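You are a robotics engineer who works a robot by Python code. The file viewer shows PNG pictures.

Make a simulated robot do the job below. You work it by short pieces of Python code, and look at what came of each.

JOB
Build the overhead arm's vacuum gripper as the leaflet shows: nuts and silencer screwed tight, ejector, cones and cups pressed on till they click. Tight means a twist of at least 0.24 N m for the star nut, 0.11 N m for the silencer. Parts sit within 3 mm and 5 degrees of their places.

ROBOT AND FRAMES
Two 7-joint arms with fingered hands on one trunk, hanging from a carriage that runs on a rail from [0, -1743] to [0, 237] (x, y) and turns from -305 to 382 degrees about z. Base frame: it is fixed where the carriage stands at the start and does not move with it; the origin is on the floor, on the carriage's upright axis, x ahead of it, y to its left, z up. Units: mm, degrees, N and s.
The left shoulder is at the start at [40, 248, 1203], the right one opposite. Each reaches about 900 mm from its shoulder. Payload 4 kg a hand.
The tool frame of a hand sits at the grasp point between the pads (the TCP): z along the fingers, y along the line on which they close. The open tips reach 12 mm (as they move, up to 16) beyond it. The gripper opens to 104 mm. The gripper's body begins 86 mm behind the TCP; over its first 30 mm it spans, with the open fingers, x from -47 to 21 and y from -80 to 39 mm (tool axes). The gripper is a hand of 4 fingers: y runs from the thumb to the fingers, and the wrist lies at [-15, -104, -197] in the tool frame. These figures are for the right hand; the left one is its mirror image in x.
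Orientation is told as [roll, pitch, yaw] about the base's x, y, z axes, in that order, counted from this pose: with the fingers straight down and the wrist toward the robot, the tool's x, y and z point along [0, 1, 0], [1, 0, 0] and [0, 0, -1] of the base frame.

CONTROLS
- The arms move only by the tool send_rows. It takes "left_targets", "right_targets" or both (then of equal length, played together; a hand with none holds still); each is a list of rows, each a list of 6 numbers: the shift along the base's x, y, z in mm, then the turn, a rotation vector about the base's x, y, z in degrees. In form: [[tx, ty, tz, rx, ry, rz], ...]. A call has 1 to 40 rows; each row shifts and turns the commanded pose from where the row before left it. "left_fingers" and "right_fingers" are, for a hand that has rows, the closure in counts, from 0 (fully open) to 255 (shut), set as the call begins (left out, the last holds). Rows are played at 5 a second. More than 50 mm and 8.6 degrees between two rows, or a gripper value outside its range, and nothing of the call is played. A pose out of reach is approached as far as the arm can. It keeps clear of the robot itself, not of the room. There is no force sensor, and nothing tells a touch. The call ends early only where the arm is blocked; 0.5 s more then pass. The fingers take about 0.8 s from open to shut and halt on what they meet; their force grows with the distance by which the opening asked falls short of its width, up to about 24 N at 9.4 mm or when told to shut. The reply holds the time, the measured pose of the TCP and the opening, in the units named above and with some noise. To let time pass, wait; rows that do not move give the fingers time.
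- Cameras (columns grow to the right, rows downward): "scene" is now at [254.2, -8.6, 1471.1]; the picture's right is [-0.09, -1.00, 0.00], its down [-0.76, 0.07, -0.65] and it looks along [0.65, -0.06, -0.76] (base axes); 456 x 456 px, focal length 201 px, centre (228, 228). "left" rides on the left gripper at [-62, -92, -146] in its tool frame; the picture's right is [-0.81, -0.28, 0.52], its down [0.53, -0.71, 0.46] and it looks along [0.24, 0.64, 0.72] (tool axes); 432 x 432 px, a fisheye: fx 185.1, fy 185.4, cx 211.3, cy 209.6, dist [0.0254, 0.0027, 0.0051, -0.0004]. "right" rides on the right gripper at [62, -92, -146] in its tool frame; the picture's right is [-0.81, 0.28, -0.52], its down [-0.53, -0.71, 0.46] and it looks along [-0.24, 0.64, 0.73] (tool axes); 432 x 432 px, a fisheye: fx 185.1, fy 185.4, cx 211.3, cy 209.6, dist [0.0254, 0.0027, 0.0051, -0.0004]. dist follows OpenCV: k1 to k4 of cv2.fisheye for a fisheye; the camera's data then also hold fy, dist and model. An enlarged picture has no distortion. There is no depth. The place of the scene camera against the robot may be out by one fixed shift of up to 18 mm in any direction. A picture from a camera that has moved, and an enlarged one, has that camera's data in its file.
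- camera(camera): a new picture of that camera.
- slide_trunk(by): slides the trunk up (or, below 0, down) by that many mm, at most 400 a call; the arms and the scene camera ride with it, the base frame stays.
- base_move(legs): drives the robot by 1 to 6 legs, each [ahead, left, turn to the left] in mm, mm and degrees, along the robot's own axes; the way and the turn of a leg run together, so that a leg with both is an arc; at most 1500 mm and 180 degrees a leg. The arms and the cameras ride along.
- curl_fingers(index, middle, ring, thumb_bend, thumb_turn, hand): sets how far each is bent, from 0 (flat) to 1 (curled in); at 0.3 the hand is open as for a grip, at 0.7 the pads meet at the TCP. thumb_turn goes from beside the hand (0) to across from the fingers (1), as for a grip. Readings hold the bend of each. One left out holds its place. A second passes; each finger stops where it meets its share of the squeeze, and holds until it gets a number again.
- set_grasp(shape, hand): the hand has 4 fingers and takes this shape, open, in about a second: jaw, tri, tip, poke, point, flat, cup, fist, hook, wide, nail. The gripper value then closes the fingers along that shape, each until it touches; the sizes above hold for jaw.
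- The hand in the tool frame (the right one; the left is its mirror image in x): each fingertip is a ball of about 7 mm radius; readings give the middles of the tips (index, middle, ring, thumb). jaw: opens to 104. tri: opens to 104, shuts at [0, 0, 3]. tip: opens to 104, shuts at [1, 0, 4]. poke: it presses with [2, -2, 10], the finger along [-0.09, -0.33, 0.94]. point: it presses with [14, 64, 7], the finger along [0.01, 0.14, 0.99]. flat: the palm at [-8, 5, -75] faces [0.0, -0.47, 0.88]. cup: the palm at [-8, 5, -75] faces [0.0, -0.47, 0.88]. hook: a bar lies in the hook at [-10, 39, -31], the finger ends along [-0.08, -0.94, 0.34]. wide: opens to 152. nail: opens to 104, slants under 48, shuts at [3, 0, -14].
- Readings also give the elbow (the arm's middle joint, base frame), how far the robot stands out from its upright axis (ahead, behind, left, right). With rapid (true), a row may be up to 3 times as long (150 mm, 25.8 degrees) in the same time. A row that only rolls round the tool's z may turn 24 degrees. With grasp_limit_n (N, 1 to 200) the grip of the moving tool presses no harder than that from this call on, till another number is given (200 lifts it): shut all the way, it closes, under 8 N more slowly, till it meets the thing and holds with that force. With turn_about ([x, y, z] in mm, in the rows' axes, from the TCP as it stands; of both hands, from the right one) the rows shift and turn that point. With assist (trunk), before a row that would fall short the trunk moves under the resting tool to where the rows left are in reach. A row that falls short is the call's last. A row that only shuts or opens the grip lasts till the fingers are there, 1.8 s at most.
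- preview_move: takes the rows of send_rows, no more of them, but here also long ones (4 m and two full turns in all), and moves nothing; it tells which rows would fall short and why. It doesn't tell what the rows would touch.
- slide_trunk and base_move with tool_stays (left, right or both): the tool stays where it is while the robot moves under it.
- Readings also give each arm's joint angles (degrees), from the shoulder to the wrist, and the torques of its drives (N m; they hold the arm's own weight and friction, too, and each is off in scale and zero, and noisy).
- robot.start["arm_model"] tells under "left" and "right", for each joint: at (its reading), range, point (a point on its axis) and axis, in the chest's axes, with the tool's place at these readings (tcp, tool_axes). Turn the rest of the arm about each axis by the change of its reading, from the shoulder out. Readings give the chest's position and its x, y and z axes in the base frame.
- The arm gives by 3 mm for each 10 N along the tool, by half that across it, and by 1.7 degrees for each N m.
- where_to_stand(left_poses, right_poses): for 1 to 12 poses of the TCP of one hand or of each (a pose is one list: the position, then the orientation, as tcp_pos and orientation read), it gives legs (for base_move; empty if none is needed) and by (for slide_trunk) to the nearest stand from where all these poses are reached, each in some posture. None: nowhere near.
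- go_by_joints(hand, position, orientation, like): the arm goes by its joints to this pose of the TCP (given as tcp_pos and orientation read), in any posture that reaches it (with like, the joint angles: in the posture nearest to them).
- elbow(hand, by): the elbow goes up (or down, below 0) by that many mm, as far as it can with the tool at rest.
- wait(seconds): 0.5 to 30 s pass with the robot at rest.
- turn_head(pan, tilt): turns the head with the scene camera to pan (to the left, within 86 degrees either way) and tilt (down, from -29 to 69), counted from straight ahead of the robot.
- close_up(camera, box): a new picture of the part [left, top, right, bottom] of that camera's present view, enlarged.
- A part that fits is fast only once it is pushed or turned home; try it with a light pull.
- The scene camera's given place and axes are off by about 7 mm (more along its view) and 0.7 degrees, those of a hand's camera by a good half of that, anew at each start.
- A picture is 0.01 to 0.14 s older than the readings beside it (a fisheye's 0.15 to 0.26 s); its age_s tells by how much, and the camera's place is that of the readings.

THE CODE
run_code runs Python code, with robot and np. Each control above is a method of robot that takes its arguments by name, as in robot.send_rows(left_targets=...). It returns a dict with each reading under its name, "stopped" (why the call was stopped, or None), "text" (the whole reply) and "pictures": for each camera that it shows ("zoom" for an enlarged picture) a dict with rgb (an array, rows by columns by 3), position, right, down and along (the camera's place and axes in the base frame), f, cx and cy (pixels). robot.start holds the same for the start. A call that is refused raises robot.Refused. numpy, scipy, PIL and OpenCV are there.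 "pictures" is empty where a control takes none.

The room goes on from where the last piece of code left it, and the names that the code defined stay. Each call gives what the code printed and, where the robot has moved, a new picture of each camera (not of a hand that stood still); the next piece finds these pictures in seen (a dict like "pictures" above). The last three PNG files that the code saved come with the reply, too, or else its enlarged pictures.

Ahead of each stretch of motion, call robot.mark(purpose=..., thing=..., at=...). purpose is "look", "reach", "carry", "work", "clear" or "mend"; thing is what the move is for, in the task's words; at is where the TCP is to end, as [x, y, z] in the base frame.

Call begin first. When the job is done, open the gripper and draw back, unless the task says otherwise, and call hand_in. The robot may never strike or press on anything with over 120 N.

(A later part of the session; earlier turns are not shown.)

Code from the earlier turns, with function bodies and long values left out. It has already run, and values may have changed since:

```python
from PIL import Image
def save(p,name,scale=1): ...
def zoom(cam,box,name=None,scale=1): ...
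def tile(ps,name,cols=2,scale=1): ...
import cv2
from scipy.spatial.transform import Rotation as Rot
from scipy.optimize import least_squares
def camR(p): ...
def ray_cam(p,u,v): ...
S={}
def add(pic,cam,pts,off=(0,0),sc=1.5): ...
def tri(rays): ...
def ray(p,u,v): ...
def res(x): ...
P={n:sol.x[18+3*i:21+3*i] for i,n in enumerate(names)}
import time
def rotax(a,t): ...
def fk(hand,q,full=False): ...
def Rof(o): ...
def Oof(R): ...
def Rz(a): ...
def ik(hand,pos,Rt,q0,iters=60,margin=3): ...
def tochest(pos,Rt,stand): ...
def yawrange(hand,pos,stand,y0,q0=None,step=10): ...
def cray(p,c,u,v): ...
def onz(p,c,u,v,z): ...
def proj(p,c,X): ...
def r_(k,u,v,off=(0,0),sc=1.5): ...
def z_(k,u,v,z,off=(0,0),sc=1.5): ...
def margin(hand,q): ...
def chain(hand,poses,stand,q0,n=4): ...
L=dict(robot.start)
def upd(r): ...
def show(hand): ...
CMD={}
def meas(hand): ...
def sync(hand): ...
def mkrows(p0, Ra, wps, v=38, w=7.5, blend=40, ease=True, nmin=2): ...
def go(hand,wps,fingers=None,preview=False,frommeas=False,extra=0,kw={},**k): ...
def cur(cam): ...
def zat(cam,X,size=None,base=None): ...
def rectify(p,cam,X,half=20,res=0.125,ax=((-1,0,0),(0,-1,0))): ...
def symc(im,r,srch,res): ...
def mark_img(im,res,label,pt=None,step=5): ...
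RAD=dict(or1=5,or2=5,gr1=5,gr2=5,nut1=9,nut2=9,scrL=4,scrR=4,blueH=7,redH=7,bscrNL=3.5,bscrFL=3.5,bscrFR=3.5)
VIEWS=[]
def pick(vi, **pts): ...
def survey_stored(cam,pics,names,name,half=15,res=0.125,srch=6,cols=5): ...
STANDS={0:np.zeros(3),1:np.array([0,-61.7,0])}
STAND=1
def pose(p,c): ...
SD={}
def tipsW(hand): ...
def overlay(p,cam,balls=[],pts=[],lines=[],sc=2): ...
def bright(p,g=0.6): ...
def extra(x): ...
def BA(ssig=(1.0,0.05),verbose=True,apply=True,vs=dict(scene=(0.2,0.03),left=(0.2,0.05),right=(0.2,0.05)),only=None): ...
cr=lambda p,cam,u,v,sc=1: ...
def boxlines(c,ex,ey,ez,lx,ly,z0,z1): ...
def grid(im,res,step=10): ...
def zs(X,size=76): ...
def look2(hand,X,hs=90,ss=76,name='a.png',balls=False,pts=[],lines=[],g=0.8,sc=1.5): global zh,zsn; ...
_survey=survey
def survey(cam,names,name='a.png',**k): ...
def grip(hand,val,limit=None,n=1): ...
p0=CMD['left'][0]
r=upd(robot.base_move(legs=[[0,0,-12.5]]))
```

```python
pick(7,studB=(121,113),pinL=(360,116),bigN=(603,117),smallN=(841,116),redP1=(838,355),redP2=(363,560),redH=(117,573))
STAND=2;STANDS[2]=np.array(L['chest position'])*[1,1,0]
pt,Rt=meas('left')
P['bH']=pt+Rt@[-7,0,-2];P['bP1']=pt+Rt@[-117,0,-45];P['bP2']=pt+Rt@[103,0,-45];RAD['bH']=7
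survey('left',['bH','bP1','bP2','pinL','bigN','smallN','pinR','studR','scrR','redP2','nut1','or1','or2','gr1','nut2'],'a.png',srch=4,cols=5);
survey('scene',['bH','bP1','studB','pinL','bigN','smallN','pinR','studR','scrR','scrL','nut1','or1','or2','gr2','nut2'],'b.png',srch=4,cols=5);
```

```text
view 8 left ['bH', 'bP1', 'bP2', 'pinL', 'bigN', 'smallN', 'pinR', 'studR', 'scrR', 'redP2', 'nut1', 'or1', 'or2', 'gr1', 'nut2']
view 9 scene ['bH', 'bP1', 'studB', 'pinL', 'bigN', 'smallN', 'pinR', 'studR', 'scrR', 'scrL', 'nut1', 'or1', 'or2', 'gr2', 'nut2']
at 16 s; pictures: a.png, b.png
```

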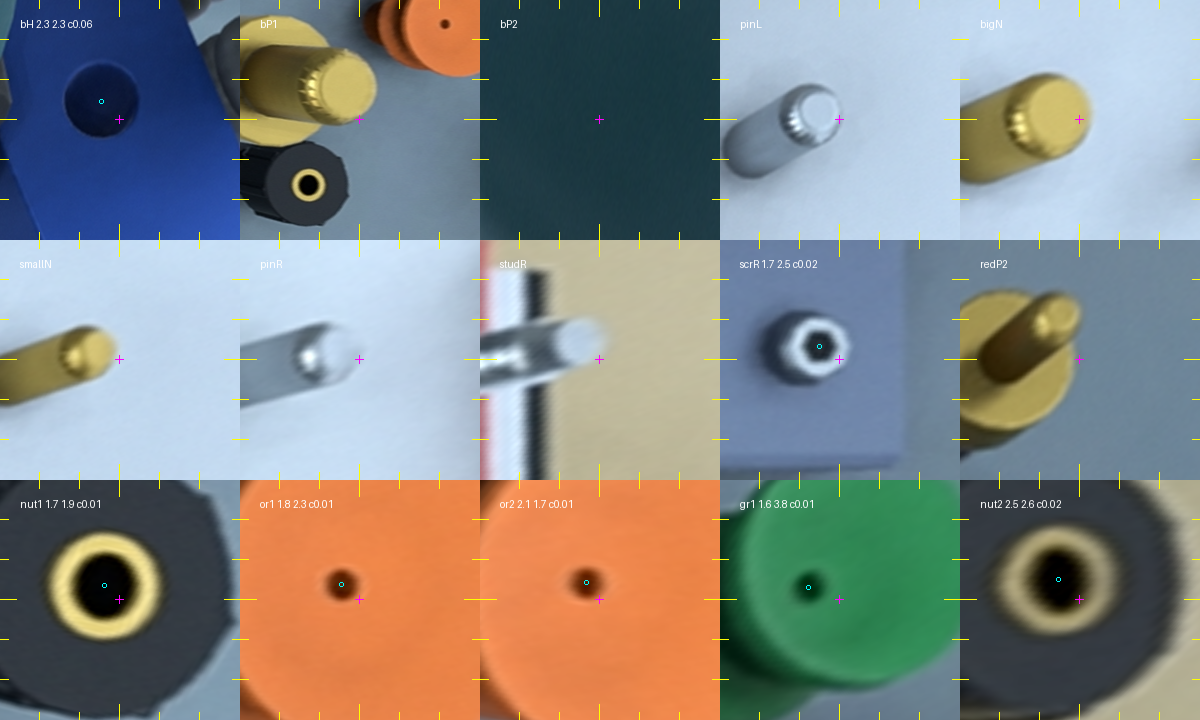

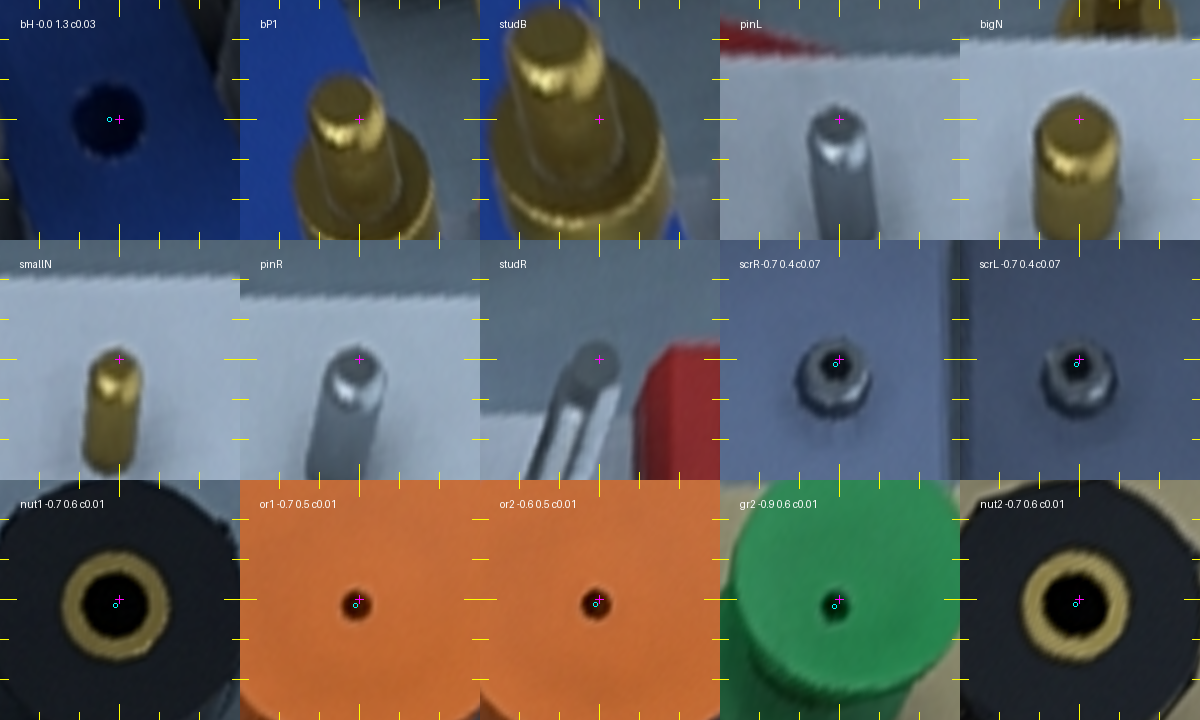

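```python
pick(8,bP1=(348,86),pinL=(816,111),bigN=(1057,111),smallN=(97,349),pinR=(339,351),studR=(579,342),redP2=(1060,313))
pick(9,bP1=(343,99),pinL=(836,125),bigN=(1078,126),smallN=(116,364),pinR=(356,365),studR=(595,365))
BA(verbose=2,apply=False);
BA(verbose=2,vs=dict(scene=(0.2,0.03),left=(1.0,0.05),right=(1.0,0.05)));
pt,Rt=meas('left')
for n in ['bH','bP1']: print(n,P[n],Rt.T@(P[n]-pt),SD[n])
for n in ['studB','studR','pinL','pinR','bigN','smallN','redH','redP1','redP2']: print(n,P[n],SD[n])
```

```text
cost 78.0 n 513
scene [-6.86, -0.9, 8.65, -0.02, -0.17, -0.33] sd [0.98, 3.2, 3.41, 0.06, 0.06, 0.06]
left [1.24, 1.47, 3.43, -0.12, 0.04, -0.58] sd [0.42, 0.44, 0.69, 0.06, 0.06, 0.06]
right [-0.61, -0.49, -12.03, 0.23, -0.22, -0.16] sd [0.57, 0.54, 0.96, 0.09, 0.07, 0.06]
shift [ 2.  -1.3 -3. ] stands [[-0.0, 0.0, -0.0], [0.08, 0.0, 0.01], [-0.3, -0.57, -0.04]]
 v 0 scene [-0.04, -0.07, -0.06, -0.02, 0.02, -0.0] rms 0.12 []
 v 1 left [0.05, -0.06, -0.12, 0.0, 0.02, 0.06] rms 0.23 []
 v 2 right [-0.0, -0.06, 0.02, -0.01, -0.0, -0.01] rms 0.10 []
 v 3 scene [-0.05, 0.01, 0.08, -0.01, -0.01, -0.01] rms 0.14 []
 v 4 right [-0.05, 0.05, -0.03, 0.0, 0.01, 0.01] rms 0.14 []
 v 5 left [0.22, 0.19, 0.3, -0.03, -0.02, 0.04] rms 0.15 []
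 v 6 left [-0.07, -0.1, -0.15, -0.01, 0.04, -0.02] rms 0.11 []
 v 7 left [-0.07, 0.15, -0.09, 0.02, 0.0, -0.03] rms 0.18 []
 v 8 left [-0.44, -0.34, 0.04, -0.05, -0.03, -0.13] rms 0.20 []
 v 9 scene [0.25, 0.08, 0.08, 0.03, -0.03, 0.02] rms 0.29 [('bP1', 0.7)]
cost 59.9 n 513
scene [-6.54, -0.9, 8.67, -0.04, -0.19, -0.29] sd [1.24, 3.2, 3.5, 0.07, 0.08, 0.08]
left [1.25, 1.48, 3.27, -0.12, 0.02, -0.53] sd [0.49, 0.55, 1.19, 0.08, 0.08, 0.08]
right [-0.58, -0.65, -12.01, 0.21, -0.23, -0.15] sd [0.64, 0.6, 1.66, 0.11, 0.09, 0.07]
shift [ 2.1 -1.2 -2.9] stands [[-0.0, 0.0, -0.0], [0.07, -0.14, 0.02], [0.15, -0.31, -0.04]]
 v 0 scene [-0.01, -0.03, -0.05, -0.02, 0.01, -0.0] rms 0.12 []
 v 1 left [0.22, -0.28, -0.34, 0.0, 0.02, 0.07] rms 0.23 []
 v 2 right [-0.25, -0.24, 0.07, 0.02, 0.01, 0.0] rms 0.08 []
 v 3 scene [-0.03, -0.01, 0.05, -0.01, -0.01, -0.01] rms 0.14 []
 v 4 right [-0.2, 0.26, -0.22, -0.0, -0.0, -0.01] rms 0.13 []
 v 5 left [0.43, 0.25, 0.47, -0.02, 0.01, 0.04] rms 0.13 []
 v 6 left [0.08, -0.06, -0.38, -0.03, 0.03, -0.01] rms 0.11 []
 v 7 left [-0.3, 0.42, -0.18, -0.0, -0.02, -0.03] rms 0.14 []
 v 8 left [-1.34, -1.16, 0.13, 0.01, -0.06, -0.09] rms 0.15 []
 v 9 scene [0.12, 0.03, 0.07, 0.03, -0.01, 0.01] rms 0.26 []
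bH [ 762.1   24.7 1049.8] [-6.3 -0.2 -2.9] [1.2 0.8 1.1]
bP1 [ 663.3  -18.3 1093.3] [-114.     0.2  -46.4] [1.1 0.8 1. ]
studB [760.8   3.4 995.6] [1.1 0.8 1. ]
studR [ 760.8 -307.5  996.3] [1.3 0.9 1.1]
pinL [761.  -66.8 981.8] [1.2 0.8 1.1]
pinR [ 761.  -237.2  982.3] [1.3 0.8 1.1]
bigN [ 761.2 -134.1  979.8] [1.2 0.8 1.1]
smallN [ 761.  -170.2  979.8] [1.2 0.8 1.1]
redH [878.  -70.5 865. ] [1.4 0.9 1.3]
redP1 [897.3   1.4 910.8] [1.3 0.9 1.2]
redP2 [ 857.6 -141.4  910.9] [1.4 1.2 1.4]
at 16 s; pictures: none, as the robot has not moved
```

```python
def box(c,lx,ly,z0,z1): return boxlines(np.array([c[0],c[1],0.]),*np.eye(3),lx,ly,z0,z1)
ZB=970
def beamlines(ZB=970,gh=8,gw=8,gap=28,bw=40):
    ls=box([760.9,-152],bw,400,ZB,ZB)
    for y in (3.4,-307.5):
        for s in(-1,1): ls+=box([760.9,y+s*(gap+gw)/2],bw,gw,ZB,ZB+gh)
    return ls
ls=beamlines()
A=overlay(S['la'],'left',lines=ls,sc=2)[350:800,60:560];B=overlay(S['rb'],'right',lines=ls,sc=2)[150:600,100:600]
C=overlay(S['rc'],'right',lines=ls,sc=2)[220:670,280:780];z=zs([761,-307,975]);D=overlay(z,'scene',lines=ls,sc=2)[230:680,200:700]
tile([A,B,C,D],'a.png',2,1.3)
```

```text
at 16 s; pictures: a.png
```

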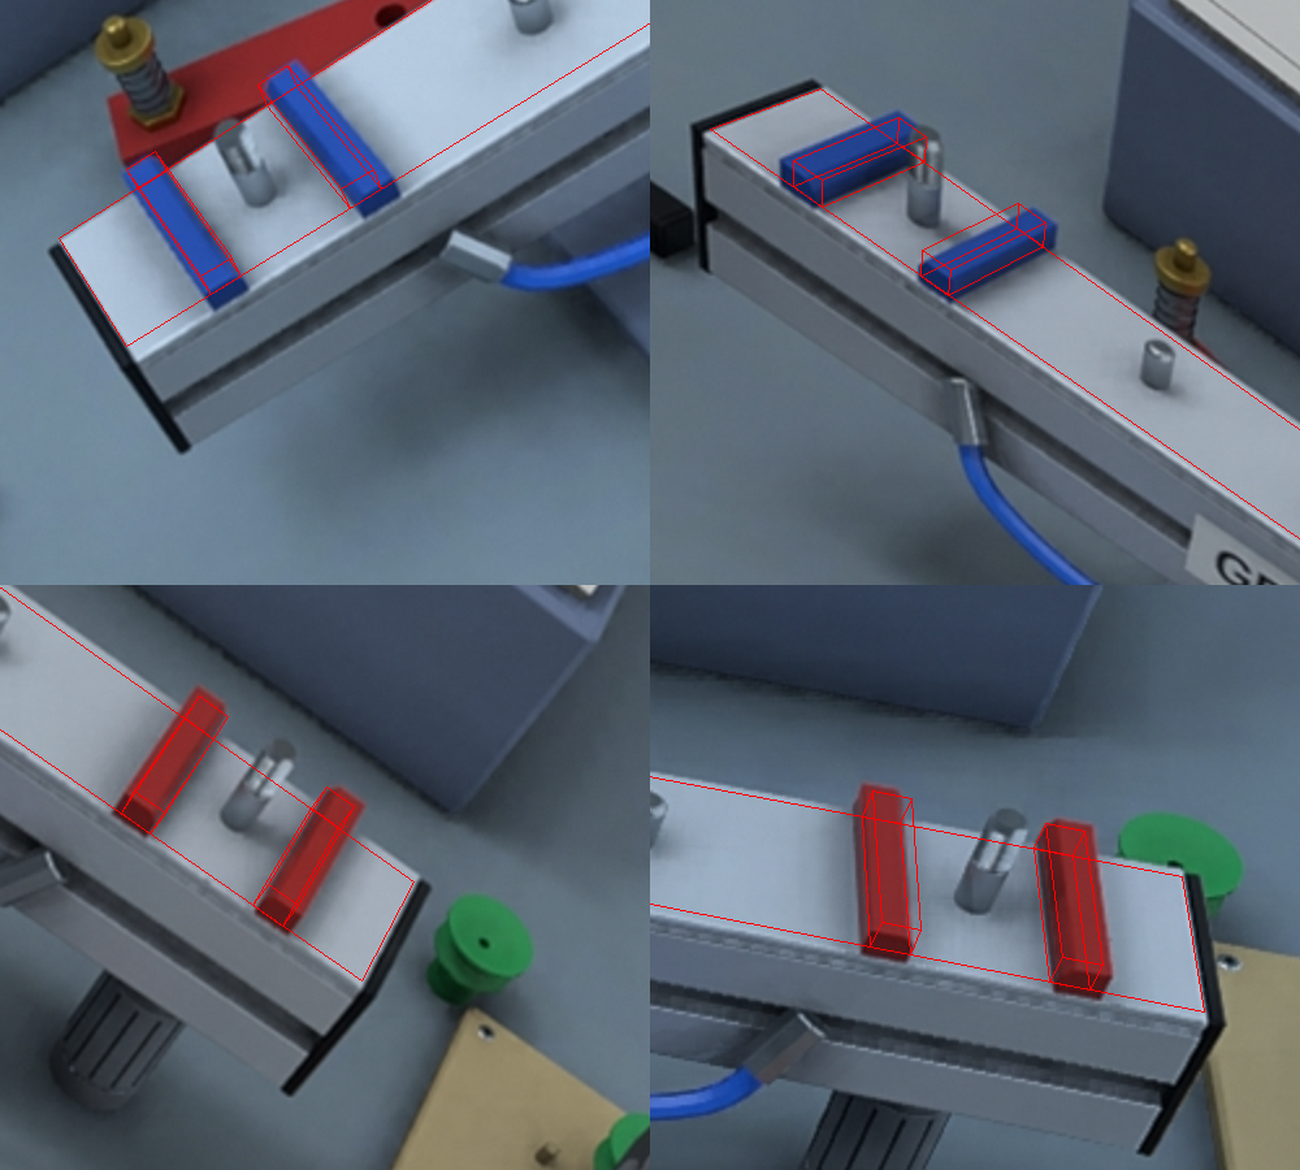

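```python
robot.mark(purpose='carry',thing='blue bar',at=[767.1,3.2,990])
go('left',[([767.5,4,1030],[0,0,-88]),([767.6,3.6,1014],[0,0,-90.1])],frommeas=True,v=15,w=6,blend=10)
pt,Rt=meas('left')
P['bH2']=pt+Rt@[-6.3,-0.2,-2.9];P['bP12']=pt+Rt@[-114,0.2,-46.4];RAD['bH2']=7
survey('left',['bH2','bP12','pinL','bigN','smallN','scrR','scrL','redP2','nut1','or1'],'a.png',srch=4,cols=5,half=12);
survey('scene',['bH2','bP12','studB','pinL','bigN'],'b.png',srch=4,cols=5,half=12);
look2('left',P['bH2'],hs=110,ss=50,name='c.png')
```

```text
rows 7 err [-0.6  0.  -1.5] [0.1, -0.1, 0.1]
["left joints allow a turn about the tool's z of: [40.0, -220.0]"]
t 18.3 left [767.0, 3.6, 1012.5] [0.1, 0.1, -90.0] w 19.5 q [54.3, 61.6, -30.9, 65.5, 95.2, -87.2, -58.0]
   tips [[-9.0, 17.2, 3.9], [7.8, 18.0, 4.4], [25.4, -4.5, -66.0], [0.8, -18.0, 2.8]] tq [18.44, 10.65, 7.92, 3.84, 1.01, 0.56, 0.02]
view 10 left ['bH2', 'bP12', 'pinL', 'bigN', 'smallN', 'scrR', 'scrL', 'redP2', 'nut1', 'or1']
view 11 scene ['bH2', 'bP12', 'studB', 'pinL', 'bigN']
at 18 s; pictures: scene, left, a.png, b.png, c.png
```

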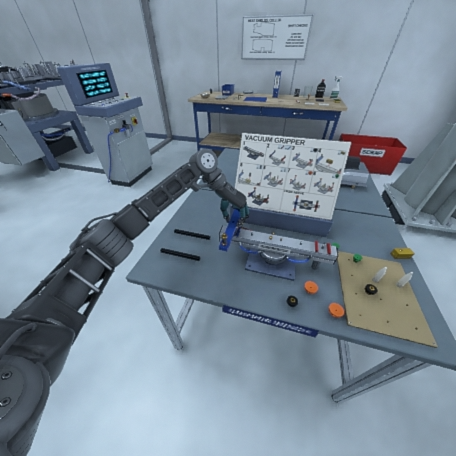

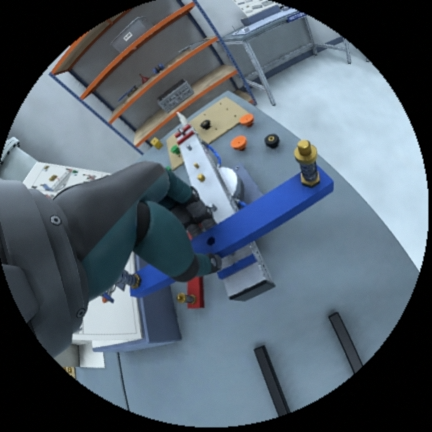

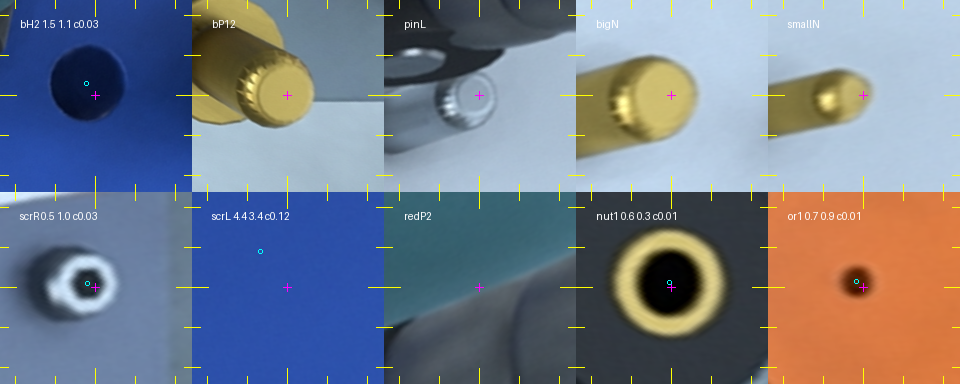

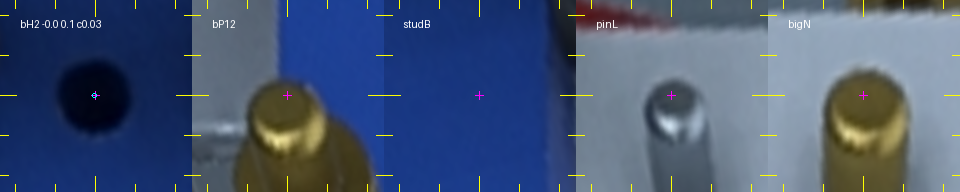

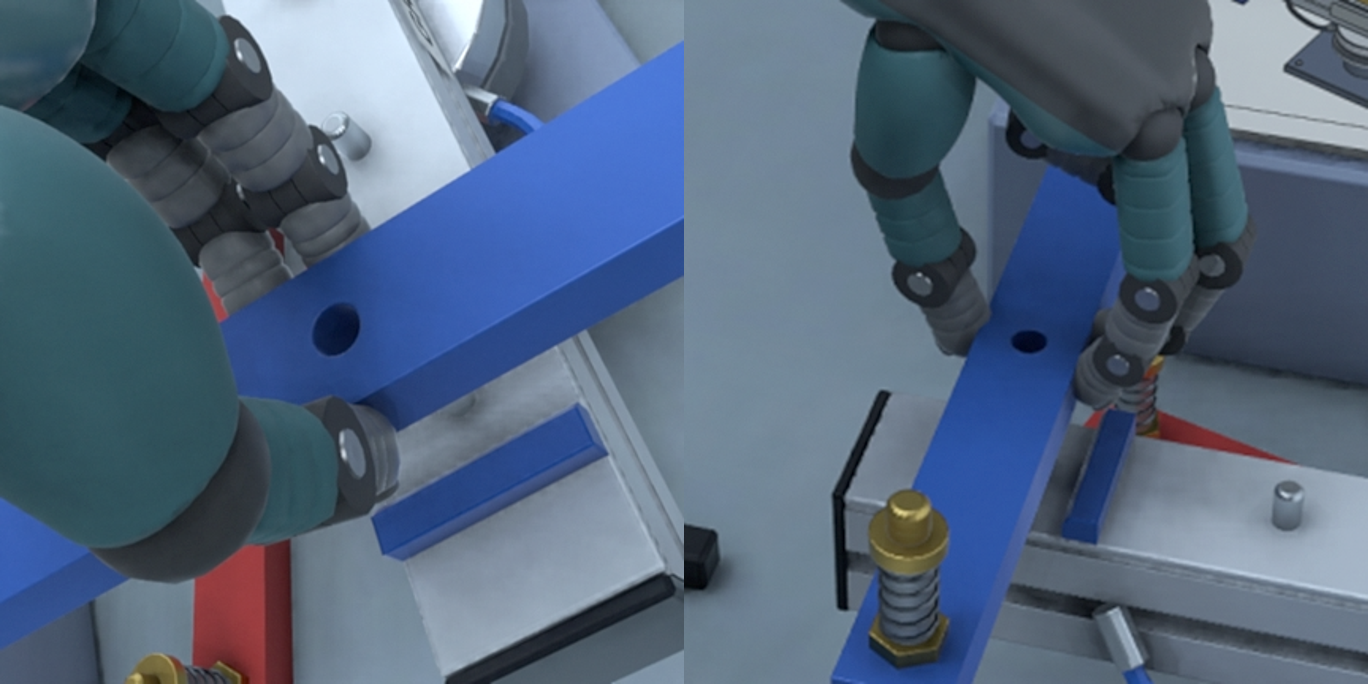

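```python
pick(10,bP12=(285,93),pinL=(473,95),bigN=(666,96),smallN=(855,92),scrL=None)
pick(11,bP12=(283,105),pinL=(675,99),bigN=(864,98))
VS=dict(scene=(0.2,0.03),left=(1.0,0.06),right=(1.0,0.06))
t0=time.time();BA(vs=VS);print(time.time()-t0)
print(P['bH2'],P['studB'],P['bH2']-P['studB'],P['bP12']-P['bH2'])
```

```text
cost 67.3 n 561
scene [-6.25, -0.94, 8.78, -0.05, -0.2, -0.26] sd [1.22, 3.2, 3.49, 0.07, 0.08, 0.08]
left [1.33, 1.42, 3.12, -0.12, 0.01, -0.5] sd [0.47, 0.54, 1.04, 0.08, 0.07, 0.08]
right [-0.58, -0.72, -11.94, 0.19, -0.23, -0.14] sd [0.64, 0.61, 1.59, 0.11, 0.09, 0.08]
shift [ 2.2 -1.  -2.8] stands [[-0.0, 0.0, -0.0], [0.08, -0.1, 0.02], [0.15, -0.07, -0.03]]
 v 10 left [-0.43, 0.65, 0.48, -0.02, -0.05, -0.05] rms 0.14 []
 v 11 scene [0.07, 0.06, 0.03, 0.03, -0.01, 0.01] rms 0.29 []
9.17296051979065
[ 762.6    4.1 1014.5] [760.8   3.4 995.5] [ 1.8  0.8 19. ] [-110.    -0.5   44.3]
at 18 s; pictures: none, as the robot has not moved
```

```python
def match(A,B,r,res,srch):
    n=A.shape[0];k=int(r/res);s=int(srch/res);c=n//2
    a=cv2.GaussianBlur(A,(0,0),1.2)[c-k:c+k,c-k:c+k];b=cv2.GaussianBlur(B,(0,0),1.2)[c-k-s:c+k+s,c-k-s:c+k+s]
    m=cv2.matchTemplate(b,a,cv2.TM_CCOEFF_NORMED);_,mx,_,(j,i)=cv2.minMaxLoc(m)
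    di=dj=0
    if 0<i<m.shape[0]-1 and 0<j<m.shape[1]-1:
        di=0.5*(m[i-1,j]-m[i+1,j])/(m[i-1,j]-2*m[i,j]+m[i+1,j]);dj=0.5*(m[i,j-1]-m[i,j+1])/(m[i,j-1]-2*m[i,j]+m[i,j+1])
    return (i+di-s)*res,(j+dj-s)*res,mx
def track(vi,names,guess={},r=4.5,srch=4):
    pv=VIEWS[vi];cam=pv['cam'];base=cur(cam);ch=np.array(L['chest axes']).T;base['chest']=ch;out={}
    for n in names:
        p0,u,v=pv['obs'][n];X0=onz(p0,cam,u,v,P[n][2]);X1=guess.get(n,P[n])
        p=zat(cam,X1,base=base);p['chest']=ch
        a,b,mx=match(rectify(p0,cam,X0,12),rectify(p,cam,X1,12),r,0.125,srch)
        out[n]=(p,*proj(p,cam,X1+[-a,-b,0]),np.array([-a,-b]),mx)
    return out
def resect(cam,obs,names,st=1.5,sr=0.06):
    ks=[n for n in names if n in obs];p=obs[ks[0]][0];o,R=pose(p,cam)
    D=np.array([ray_cam(*obs[n][:3]) for n in ks]);X=np.array([P[n] for n in ks])
    def f(e):
        q=(X-o-e[:3])@(Rot.from_rotvec(np.radians(e[3:])).as_matrix()@R);dist=np.linalg.norm(q,axis=1,keepdims=True)
        return np.r_[(np.cross(q/dist,D)/np.hypot(0.0003,0.1/dist)).ravel(),e[:3]/st,e[3:]/sr]
    s=least_squares(f,np.zeros(6),loss='soft_l1',f_scale=2);e=s.x
    return o+e[:3],Rot.from_rotvec(np.radians(e[3:])).as_matrix()@R,e
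def nudge(hand,d,rv=(0,0,0),n=1,**kw):
    d=np.array(d,float);rv=np.array(rv,float)
    r=upd(robot.send_rows(**{hand+'_targets':[np.r_[d/n,rv/n].tolist()]*n},**kw))
    CMD[hand]=(CMD[hand][0]+d,Rot.from_rotvec(np.radians(rv)).as_matrix()@CMD[hand][1])
    p,R=meas(hand);print('err',p-CMD[hand][0],np.round(Rot.from_matrix(R@CMD[hand][1].T).as_rotvec(degrees=True),2).tolist());show(hand);return r
ST=['pinL','bigN','smallN','scrR','nut1','or1']
o0,Rc0,e=resect('left',VIEWS[10]['obs'],ST);hc=Rc0.T@(P['bH2']-o0);print(e,hc)
pt0=meas('left')[0]
nudge('left',[-1.7,-0.6,-1.0])
ob=track(10,ST+['bH2'],guess={'bH2':P['bH2']+meas('left')[0]-pt0})
for k,v in ob.items(): print(k,v[3],round(v[4],2))
o,Rc,e=resect('left',ob,ST);print(np.round(e,2).tolist())
H=o+Rc@ray_cam(*ob['bH2'][:3])*np.linalg.norm(hc);print(H,o+Rc@hc,H-P['studB'])
```

```text
[ 0.  -0.1  0.4  0.  -0.  -0.1] [  0.1  30.9 176.4]
err [-0.8 -0.1  0.4] [0.1, -0.1, 0.1]
t 19.0 left [765.1, 2.9, 1013.4] [0.1, 0.1, -90.0] w 19.5 q [53.8, 61.9, -30.8, 66.3, 95.4, -86.9, -57.6]
   tips [[-9.0, 17.2, 3.9], [7.8, 18.0, 4.4], [25.4, -4.5, -66.0], [0.8, -18.0, 2.8]] tq [18.9, 10.42, 7.7, 3.59, 1.0, 0.52, 0.02]
pinL [ 1.4 -2.6] 0.85
bigN [ 2.  -0.5] 1.0
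smallN [ 2.4 -0.9] 1.0
scrR [ 2.3 -0.9] 0.99
nut1 [ 2.1 -1. ] 1.0
or1 [ 2.1 -1. ] 1.0
bH2 [0.8 1.4] 0.99
[-1.95, 1.28, 0.16, -0.01, -0.01, -0.05]
[ 760.3    4.7 1013.6] [ 760.3    4.9 1013.4] [-0.5  1.3 18. ]
at 19 s; pictures: scene, 247_zoom.png, 248_zoom.png, 249_zoom.png
```

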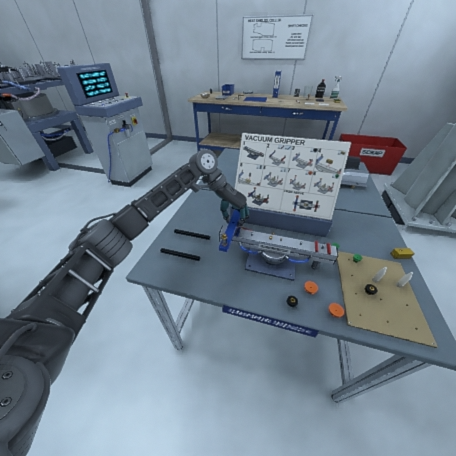

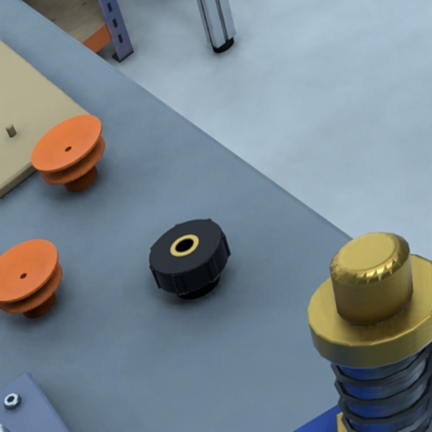

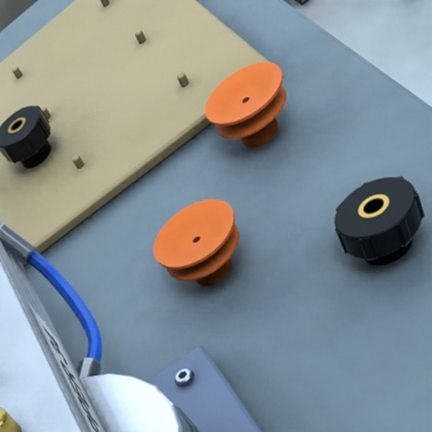

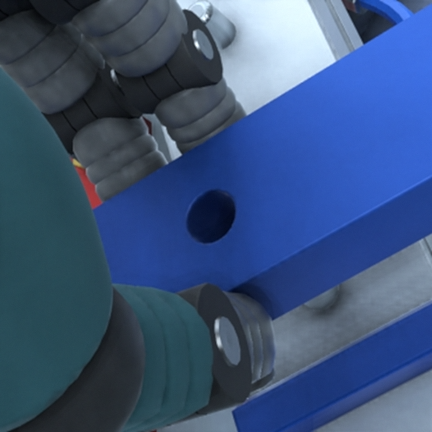

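```python
def nopic(): Image.fromarray(np.zeros((8,8,3),'uint8')).save('z.png')
pa=VIEWS[10]['obs']['bH2'][0];pb=ob['bH2'][0]
print(pa['position'],pb['position'],pb['position']-pa['position'],np.round(Rot.from_matrix(camR(pb)@camR(pa).T).as_rotvec(degrees=True),2).tolist())
print(pt0,meas('left')[0])
pt,Rt=meas('left');print('cam in tool now',Rt.T@(pb['position']-pt),'before',Rt.T@(pa['position']-pt0))
print([cur('left')['position'].tolist() for _ in range(3)])
os_=track(11,['bH2','bP12','pinL','bigN'],r=6)
for k,v in os_.items():
    p0,u,v0=VIEWS[11]['obs'][k]
    print(k,np.round(onz(v[0],'scene',v[1],v[2],P[k][2])-onz(p0,'scene',u,v0,P[k][2]),2).tolist(),round(v[4],2))
print(os_['pinL'][0]['position'],VIEWS[11]['obs']['pinL'][0]['position'])
nopic()
```

```text
[ 702.8   95.9 1160. ] [ 702.5   95.6 1159. ] [-0.3 -0.3 -1. ] [-0.09, -0.06, -0.11]
[ 767.     3.6 1012.5] [ 765.1    2.9 1013.4]
cam in tool now [ -62.3  -93.  -145.5] before [ -63.9  -92.6 -147.5]
[[702.5, 95.6, 1159.0], [702.5, 95.6, 1159.0], [702.5, 95.6, 1159.0]]
bH2 [-2.32, -0.83, 0.0] 0.99
bP12 [-2.14, -0.96, 0.0] 0.97
pinL [0.36, -0.12, 0.0] 0.99
bigN [0.35, -0.07, -0.0] 0.99
[ 227.1 -129.6 1483.5] [ 226.9 -129.5 1483.4]
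at 19 s; pictures: z.png
```

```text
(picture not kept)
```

```python
nudge('left',[0,-0.5,-8],n=4)
os2=track(11,['bH2','bP12','pinL','bigN'],r=6,guess={k:P[k]+[-1.7,-1,-9] for k in ['bH2','bP12']})
for k,v in os2.items(): print(k,v[3],round(v[4],2))
look2('left',P['studB']+[0,0,8],hs=110,ss=50,name='a.png')
```

```text
err [-0.9 -0.7 -2. ] [0.1, -0.1, 0.1]
t 20.1 left [765.0, 1.8, 1003.0] [0.1, 0.1, -90.0] w 19.5 q [52.8, 61.7, -30.7, 66.2, 95.4, -86.0, -58.0]
   tips [[-9.0, 17.2, 3.9], [7.8, 18.0, 4.4], [25.4, -4.5, -66.0], [0.8, -18.0, 2.8]] tq [18.1, 11.07, 8.05, 4.08, 1.07, 0.6, 0.02]
bH2 [-0.7 -0.7] 0.99
bP12 [-0.8 -0.6] 0.95
pinL [-0.4 -0.5] 0.99
bigN [-0.3 -0.1] 0.99
at 20 s; pictures: scene, left, a.png
```

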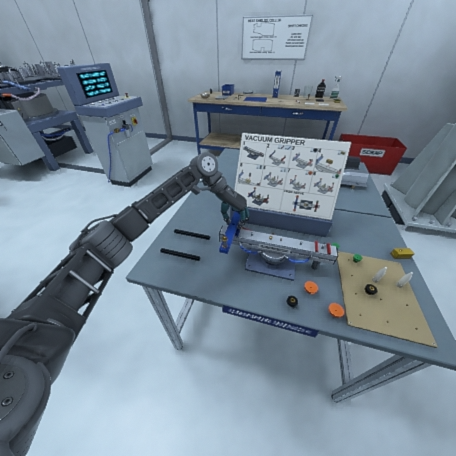

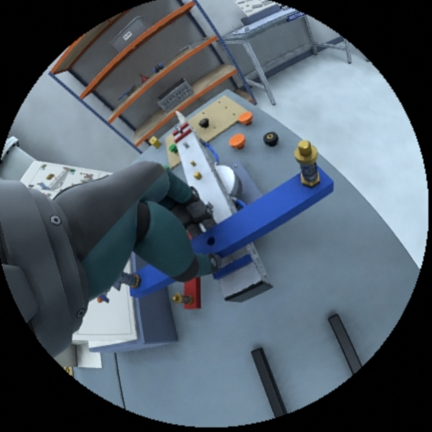

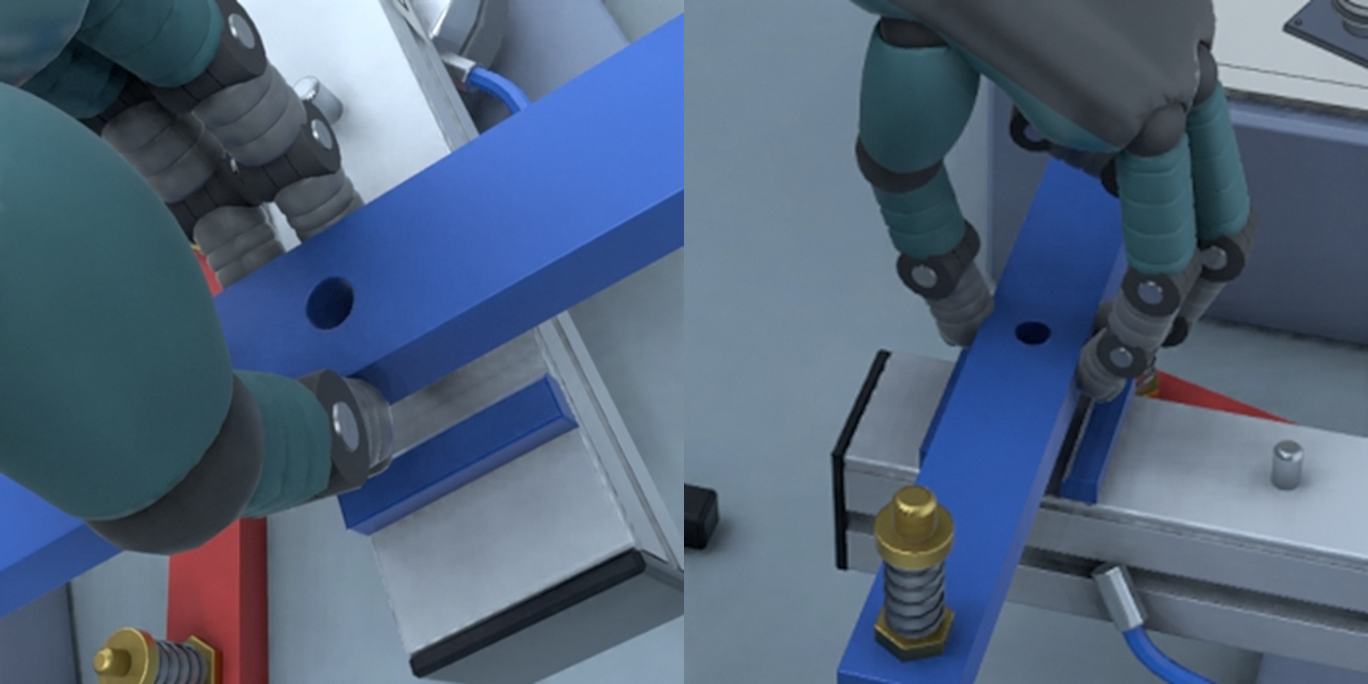

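```python
nudge('left',[0,0,-16],n=4)
look2('left',P['studB']+[0,0,-5],hs=110,ss=50,name='a.png')
```

```text
err [-0.2  0.2  1.5] [-0.0, -0.1, 0.1]
t 21.3 left [765.7, 2.7, 990.5] [0.1, 0.0, -90.0] w 19.5 q [51.2, 61.6, -30.5, 65.9, 95.6, -84.7, -59.1]
   tips [[-9.0, 17.2, 3.9], [7.8, 18.0, 4.4], [25.4, -4.5, -66.0], [0.8, -18.0, 2.8]] tq [16.93, 10.37, 7.03, 3.53, 0.55, 0.5, -0.05]
at 21 s; pictures: scene, left, a.png
```

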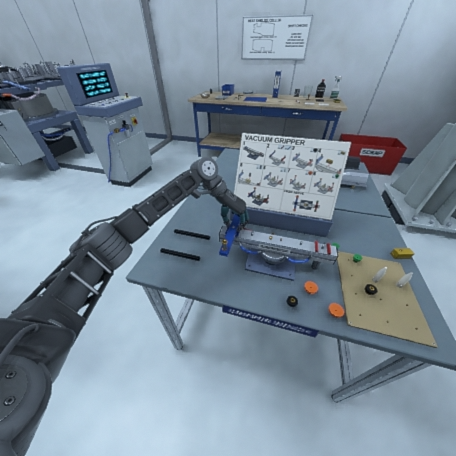

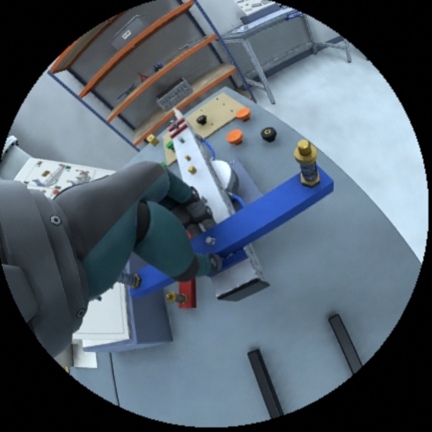

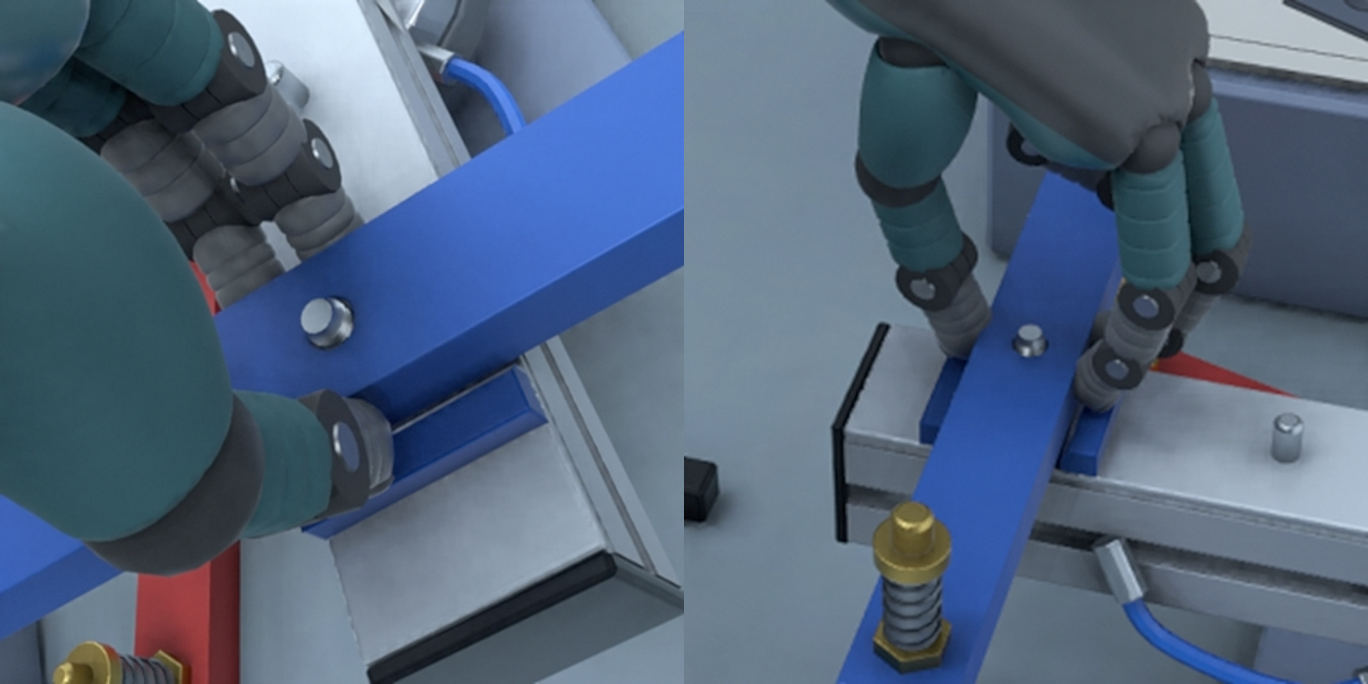

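```python
robot.mark(purpose='clear',thing='blue bar',at=[767,3,1045])
nudge('left',[0,0,1.0],left_fingers=152)
robot.mark(purpose='reach',thing='red bar',at=[875,-82,864])
p0=CMD['left'][0]
wps=[(p0+[0,0,58],[0,0,-90]),([820,-70,1060],[0,0,-45]),([872,-88,1020],[0,0,-15.5])]
go('left',wps,preview=True,blend=30)
go('left',wps,blend=30)
pt,Rt=meas('left')
z=zs(pt+Rt@[0,-50,-90],110)
Image.fromarray(overlay(bright(z),'scene',pts=[pose(cur('left'),'left')[0]],balls=[(pose(cur('left'),'left')[0],20)])).save('a.png')
survey('left',['redH','redP1','redP2','studB','pinL','bigN','smallN','gr1','gr2','pinR'],'b.png',srch=4,cols=5,half=12);
```

```text
err [0.1 0.1 0.8] [-0.0, -0.1, 0.1]
t 21.9 left [766.0, 2.6, 990.8] [0.1, 0.0, -90.0] w 25.3 q [51.2, 61.6, -30.5, 66.0, 95.6, -84.7, -59.0]
   tips [[-8.9, 20.5, 3.5], [9.3, 20.7, 4.2], [25.4, -4.5, -66.0], [0.7, -22.3, 2.6]] tq [16.43, 10.28, 6.1, 3.39, 0.51, 0.19, 0.03]
13 rows: every row is in reach
left fingertips at the last pose, as now bent (base frame): [[898.0, -104.0, 1016.0], [903.0, -87.0, 1016.0], [873.0, -62.0, 1083.0], [844.0, -80.0, 1017.0]]
rows 13 err [-0.8 -0.6 -0.7] [-0.05, -0.19, 0.1]
["left joints allow a turn about the tool's z of: [50.0, -70.0]"]
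t 25.3 left [871.2, -88.6, 1019.3] [0.0, -0.2, -15.4] w 42.5 q [67.3, 46.7, -43.8, 60.7, 45.8, -72.3, 25.1]
   tips [[-8.9, 27.9, 3.5], [9.4, 28.5, 3.5], [24.7, -7.0, -56.3], [0.1, -29.0, 2.9]] tq [21.1, 4.86, 5.82, 4.15, -0.33, 0.78, -0.05]
view 12 left ['redH', 'redP1', 'redP2', 'studB', 'pinL', 'bigN', 'smallN', 'gr1', 'gr2', 'pinR']
at 25 s; pictures: scene, left, a.png, b.png
```

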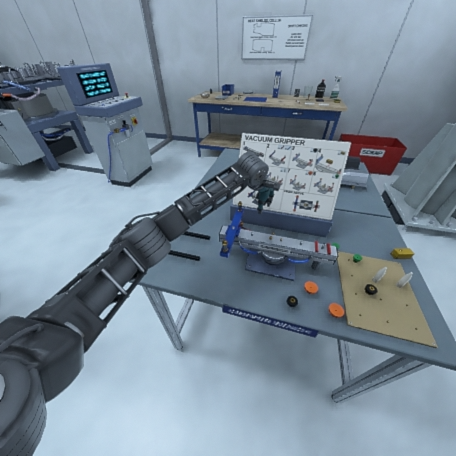

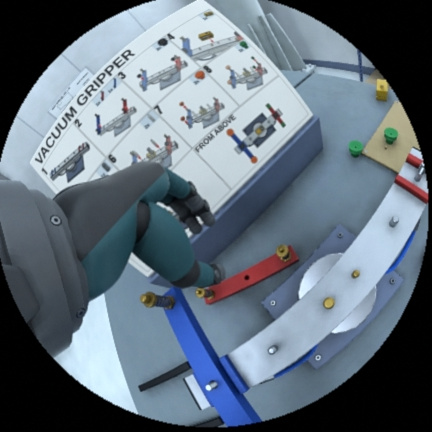

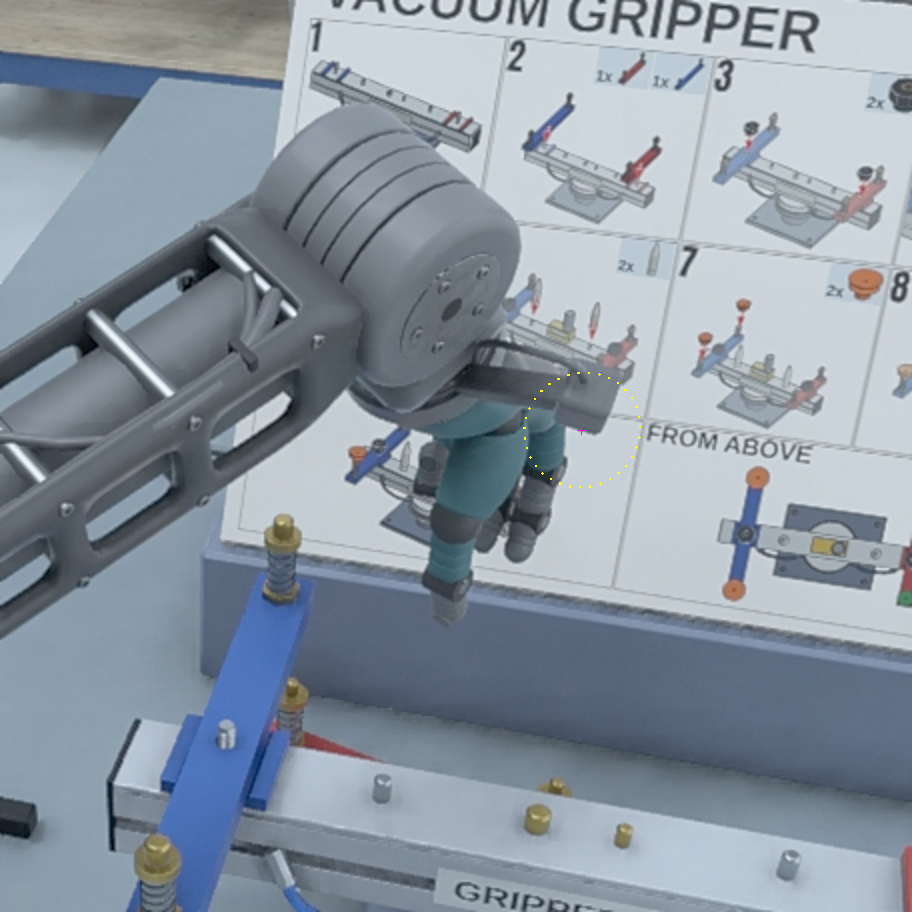

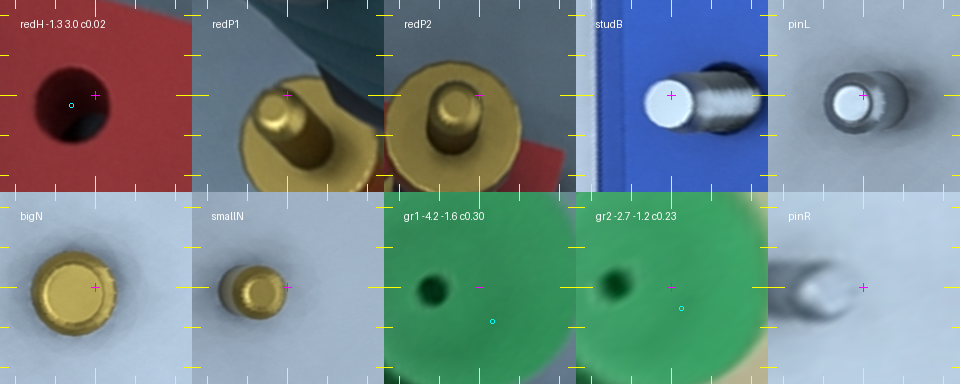

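```python
pick(12,redP1=(274,106),redP2=(453,103),studB=(669,104),pinL=(851,103),bigN=(71,293),smallN=(262,294),gr1=(433,290),gr2=(616,285),pinR=(828,287))
VS=dict(scene=(0.3,0.05),left=(1.0,0.09),right=(1.0,0.09))
BA(vs=VS)
for n in ['studB','studR','pinL','pinR','bigN','smallN','redH','redP1','redP2','gr1','gr2']: print(n,P[n],SD[n])
def chestT(): return np.array(L['chest position']),np.array(L['chest axes']).T
def armpts(hand,q=None):
    c,A=chestT();p,R,pts,axs=fk(hand,L[hand+'_joint angles'] if q is None else q,True)
    return pts@A.T+c,axs@A.T
def swivel(pts):
    s,e,w=pts[1],pts[3],pts[5];u=(w-s)/np.linalg.norm(w-s);d=e-s-u*((e-s)@u)
    up=np.array([0,0,1.])-u*u[2];up/=np.linalg.norm(up);lf=np.cross(up,u)
    return np.degrees(np.arctan2(d@up,d@lf)),np.linalg.norm(d)
pts,axs=armpts('left');print(L['left_elbow'],pts[[1,3,5]],swivel(pts))
for q in ([33.1,82.3,-34.2,81.8,100.0,-54.4,-27.4],[32.4,73.8,-35.8,72.2,98.2,-58.1,-31.7],[48.5,72.1,-29.2,78.8,93.1,-75.7,-31.7],[51.2,61.6,-30.5,66.0,95.6,-84.7,-59.0]):
    print(swivel(armpts('left',q)[0]))
def ikmin(hand,pos,Rw,q0):
    c,A=chestT();pos=A.T@(np.array(pos,float)-c);Rt=A.T@Rw;q=np.array(q0,float)
    for it in range(40):
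        p,R,pts,axs=fk(hand,q,True);e=np.r_[(pos-p)/200,Rot.from_matrix(Rt@R.T).as_rotvec()]
        J=np.vstack([np.cross(axs,p-pts).T/200,axs.T]);dq=J.T@np.linalg.solve(J@J.T+1e-4*np.eye(6),e);dq*=min(1,0.1/max(np.abs(dq).max(),1e-9));q+=np.degrees(dq)
    return q
def segdist(X,a,b):
    t=np.clip((X-a)@(b-a)/((b-a)@(b-a)),0,1);return np.linalg.norm(X-a-t*(b-a))
q=ikmin('left',[875,-82,864],Rof([0,0,-15.5]),L['left_joint angles']);pts,axs=armpts('left',q)
print(q,pts[[1,3,5]],swivel(pts),segdist(np.array([651,3.4,1031]),pts[3],pts[5]),axs[5])
nopic()
```

```text
cost 76.1 n 597
scene [-4.33, -0.93, 9.77, -0.1, -0.35, -0.14] sd [1.28, 3.2, 3.53, 0.08, 0.09, 0.09]
left [1.42, 0.54, 2.65, -0.28, 0.03, -0.39] sd [0.47, 0.52, 1.05, 0.08, 0.08, 0.08]
right [0.01, -1.11, -10.88, 0.11, -0.38, -0.09] sd [0.67, 0.64, 1.69, 0.12, 0.1, 0.09]
shift [ 2.  -0.8 -2.3] stands [[-0.0, 0.0, 0.0], [-0.06, -0.36, 0.03], [0.29, -0.24, -0.05]]
 v 11 scene [0.06, 0.12, 0.01, 0.06, -0.0, 0.02] rms 0.18 []
 v 12 left [0.73, -1.12, 1.52, -0.06, 0.16, -0.13] rms 0.12 []
studB [760.3   3.2 995.5] [1.  0.8 0.9]
studR [ 760.2 -307.1  995.3] [1.2 0.9 1. ]
pinL [760.4 -66.9 981.5] [1.  0.8 0.9]
pinR [ 760.6 -237.   981.4] [1.2 0.8 1. ]
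bigN [ 760.4 -133.8  979.6] [1.1 0.8 0.9]
smallN [ 760.3 -170.   979.4] [1.1 0.8 1. ]
redH [877.  -69.9 865. ] [1.2 0.9 1.1]
redP1 [897.    1.3 910.5] [1.2 0.9 1. ]
redP2 [ 857.1 -141.   910.6] [1.2 0.9 1. ]
gr1 [ 889.7 -394.3  871.3] [1.5 1.1 1.2]
gr2 [ 840.6 -465.8  879.1] [1.5 1.1 1.2]
[497.5, 155.2, 1131.7] [[ 179.9  113.2 1202.8]
 [ 495.3  154.  1131.4]
 [ 773.4  -45.9 1216.1]] (np.float64(-32.70059855854071), np.float64(143.91401382856264))
(np.float64(-3.74642175315631), np.float64(197.59139077664716))
(np.float64(-6.601258508875895), np.float64(173.90034580431686))
(np.float64(-23.30684776075128), np.float64(190.33478656475873))
(np.float64(-29.449337368385653), np.float64(157.93897345141193))
[ 55.9  43.4 -45.7  52.4  44.4 -55.3  25.7] [[ 179.9  113.2 1202.8]
 [ 479.8  147.4 1079.8]
 [ 778.4  -39.7 1061.2]] (np.float64(-27.89830811002762), np.float64(121.44705798975642)) 48.42518510317397 [-0.6 -0.8 -0.3]
at 25 s; pictures: z.png
```

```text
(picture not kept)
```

```python
d_=P['redP1']-P['redP2'];yawR=np.degrees(np.arctan2(d_[1],d_[0]))-90;print(yawR,np.linalg.norm(d_))
Rg=Rof([0,0,yawR]);pg=P['redH']+Rg@[-10,0,1.5];print(pg)
robot.mark(purpose='reach',thing='red bar',at=pg.tolist())
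r=upd(robot.elbow(hand='left',by=110));print(L['left_elbow'],swivel(armpts('left')[0]));show('left')
go('left',[(pg+[0,0,45],Rg)],frommeas=True,v=30)
pts,axs=armpts('left');print(L['left_elbow'],swivel(pts))
q=ikmin('left',pg,Rg,L['left_joint angles']);pts,axs=armpts('left',q)
print(q,swivel(pts),segdist(np.array([651,3.4,1031]),pts[3],pts[5]),axs[5])
look2('left',[870,-75,880],hs=190,ss=130,name='a.png')
```

```text
-15.701264957971574 147.77494058383274
[874.3 -79.6 863.5]
[499.6, 169.4, 1243.6] (np.float64(13.602125297603084), np.float64(142.82601242538266))
t 27.5 left [871.3, -89.2, 1018.8] [-0.1, 0.1, -15.5] w 42.5 q [103.3, 51.8, -111.5, 60.3, 82.2, -52.7, 35.5]
   tips [[-8.9, 27.9, 3.5], [9.4, 28.5, 3.5], [24.7, -7.0, -56.3], [0.1, -29.0, 2.9]] tq [20.39, -2.88, 6.97, -1.74, -0.42, 0.58, -0.01]
rows 6 err [ 0.5 -0.2  0.6] [0.23, -0.27, 0.1]
["left joints allow a turn about the tool's z of: [50.0, -60.0]"]
t 29.1 left [874.8, -79.8, 909.1] [0.3, -0.2, -15.6] w 42.5 q [93.0, 50.6, -113.7, 57.5, 79.9, -41.3, 39.1]
   tips [[-8.9, 27.9, 3.5], [9.4, 28.5, 3.5], [24.7, -7.0, -56.3], [0.1, -29.0, 2.9]] tq [20.9, -0.57, 6.06, -2.1, -0.43, 0.64, 0.03]
[502.0, 163.1, 1201.2] (np.float64(19.654564293194944), np.float64(135.2792929611899))
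[  87.9   48.  -114.    53.2   80.8  -36.8   39.1] (np.float64(22.302629817689247), np.float64(123.61168458824193)) 80.7225591640186 [-0.7 -0.6 -0.4]
at 29 s; pictures: scene, left, a.png
```

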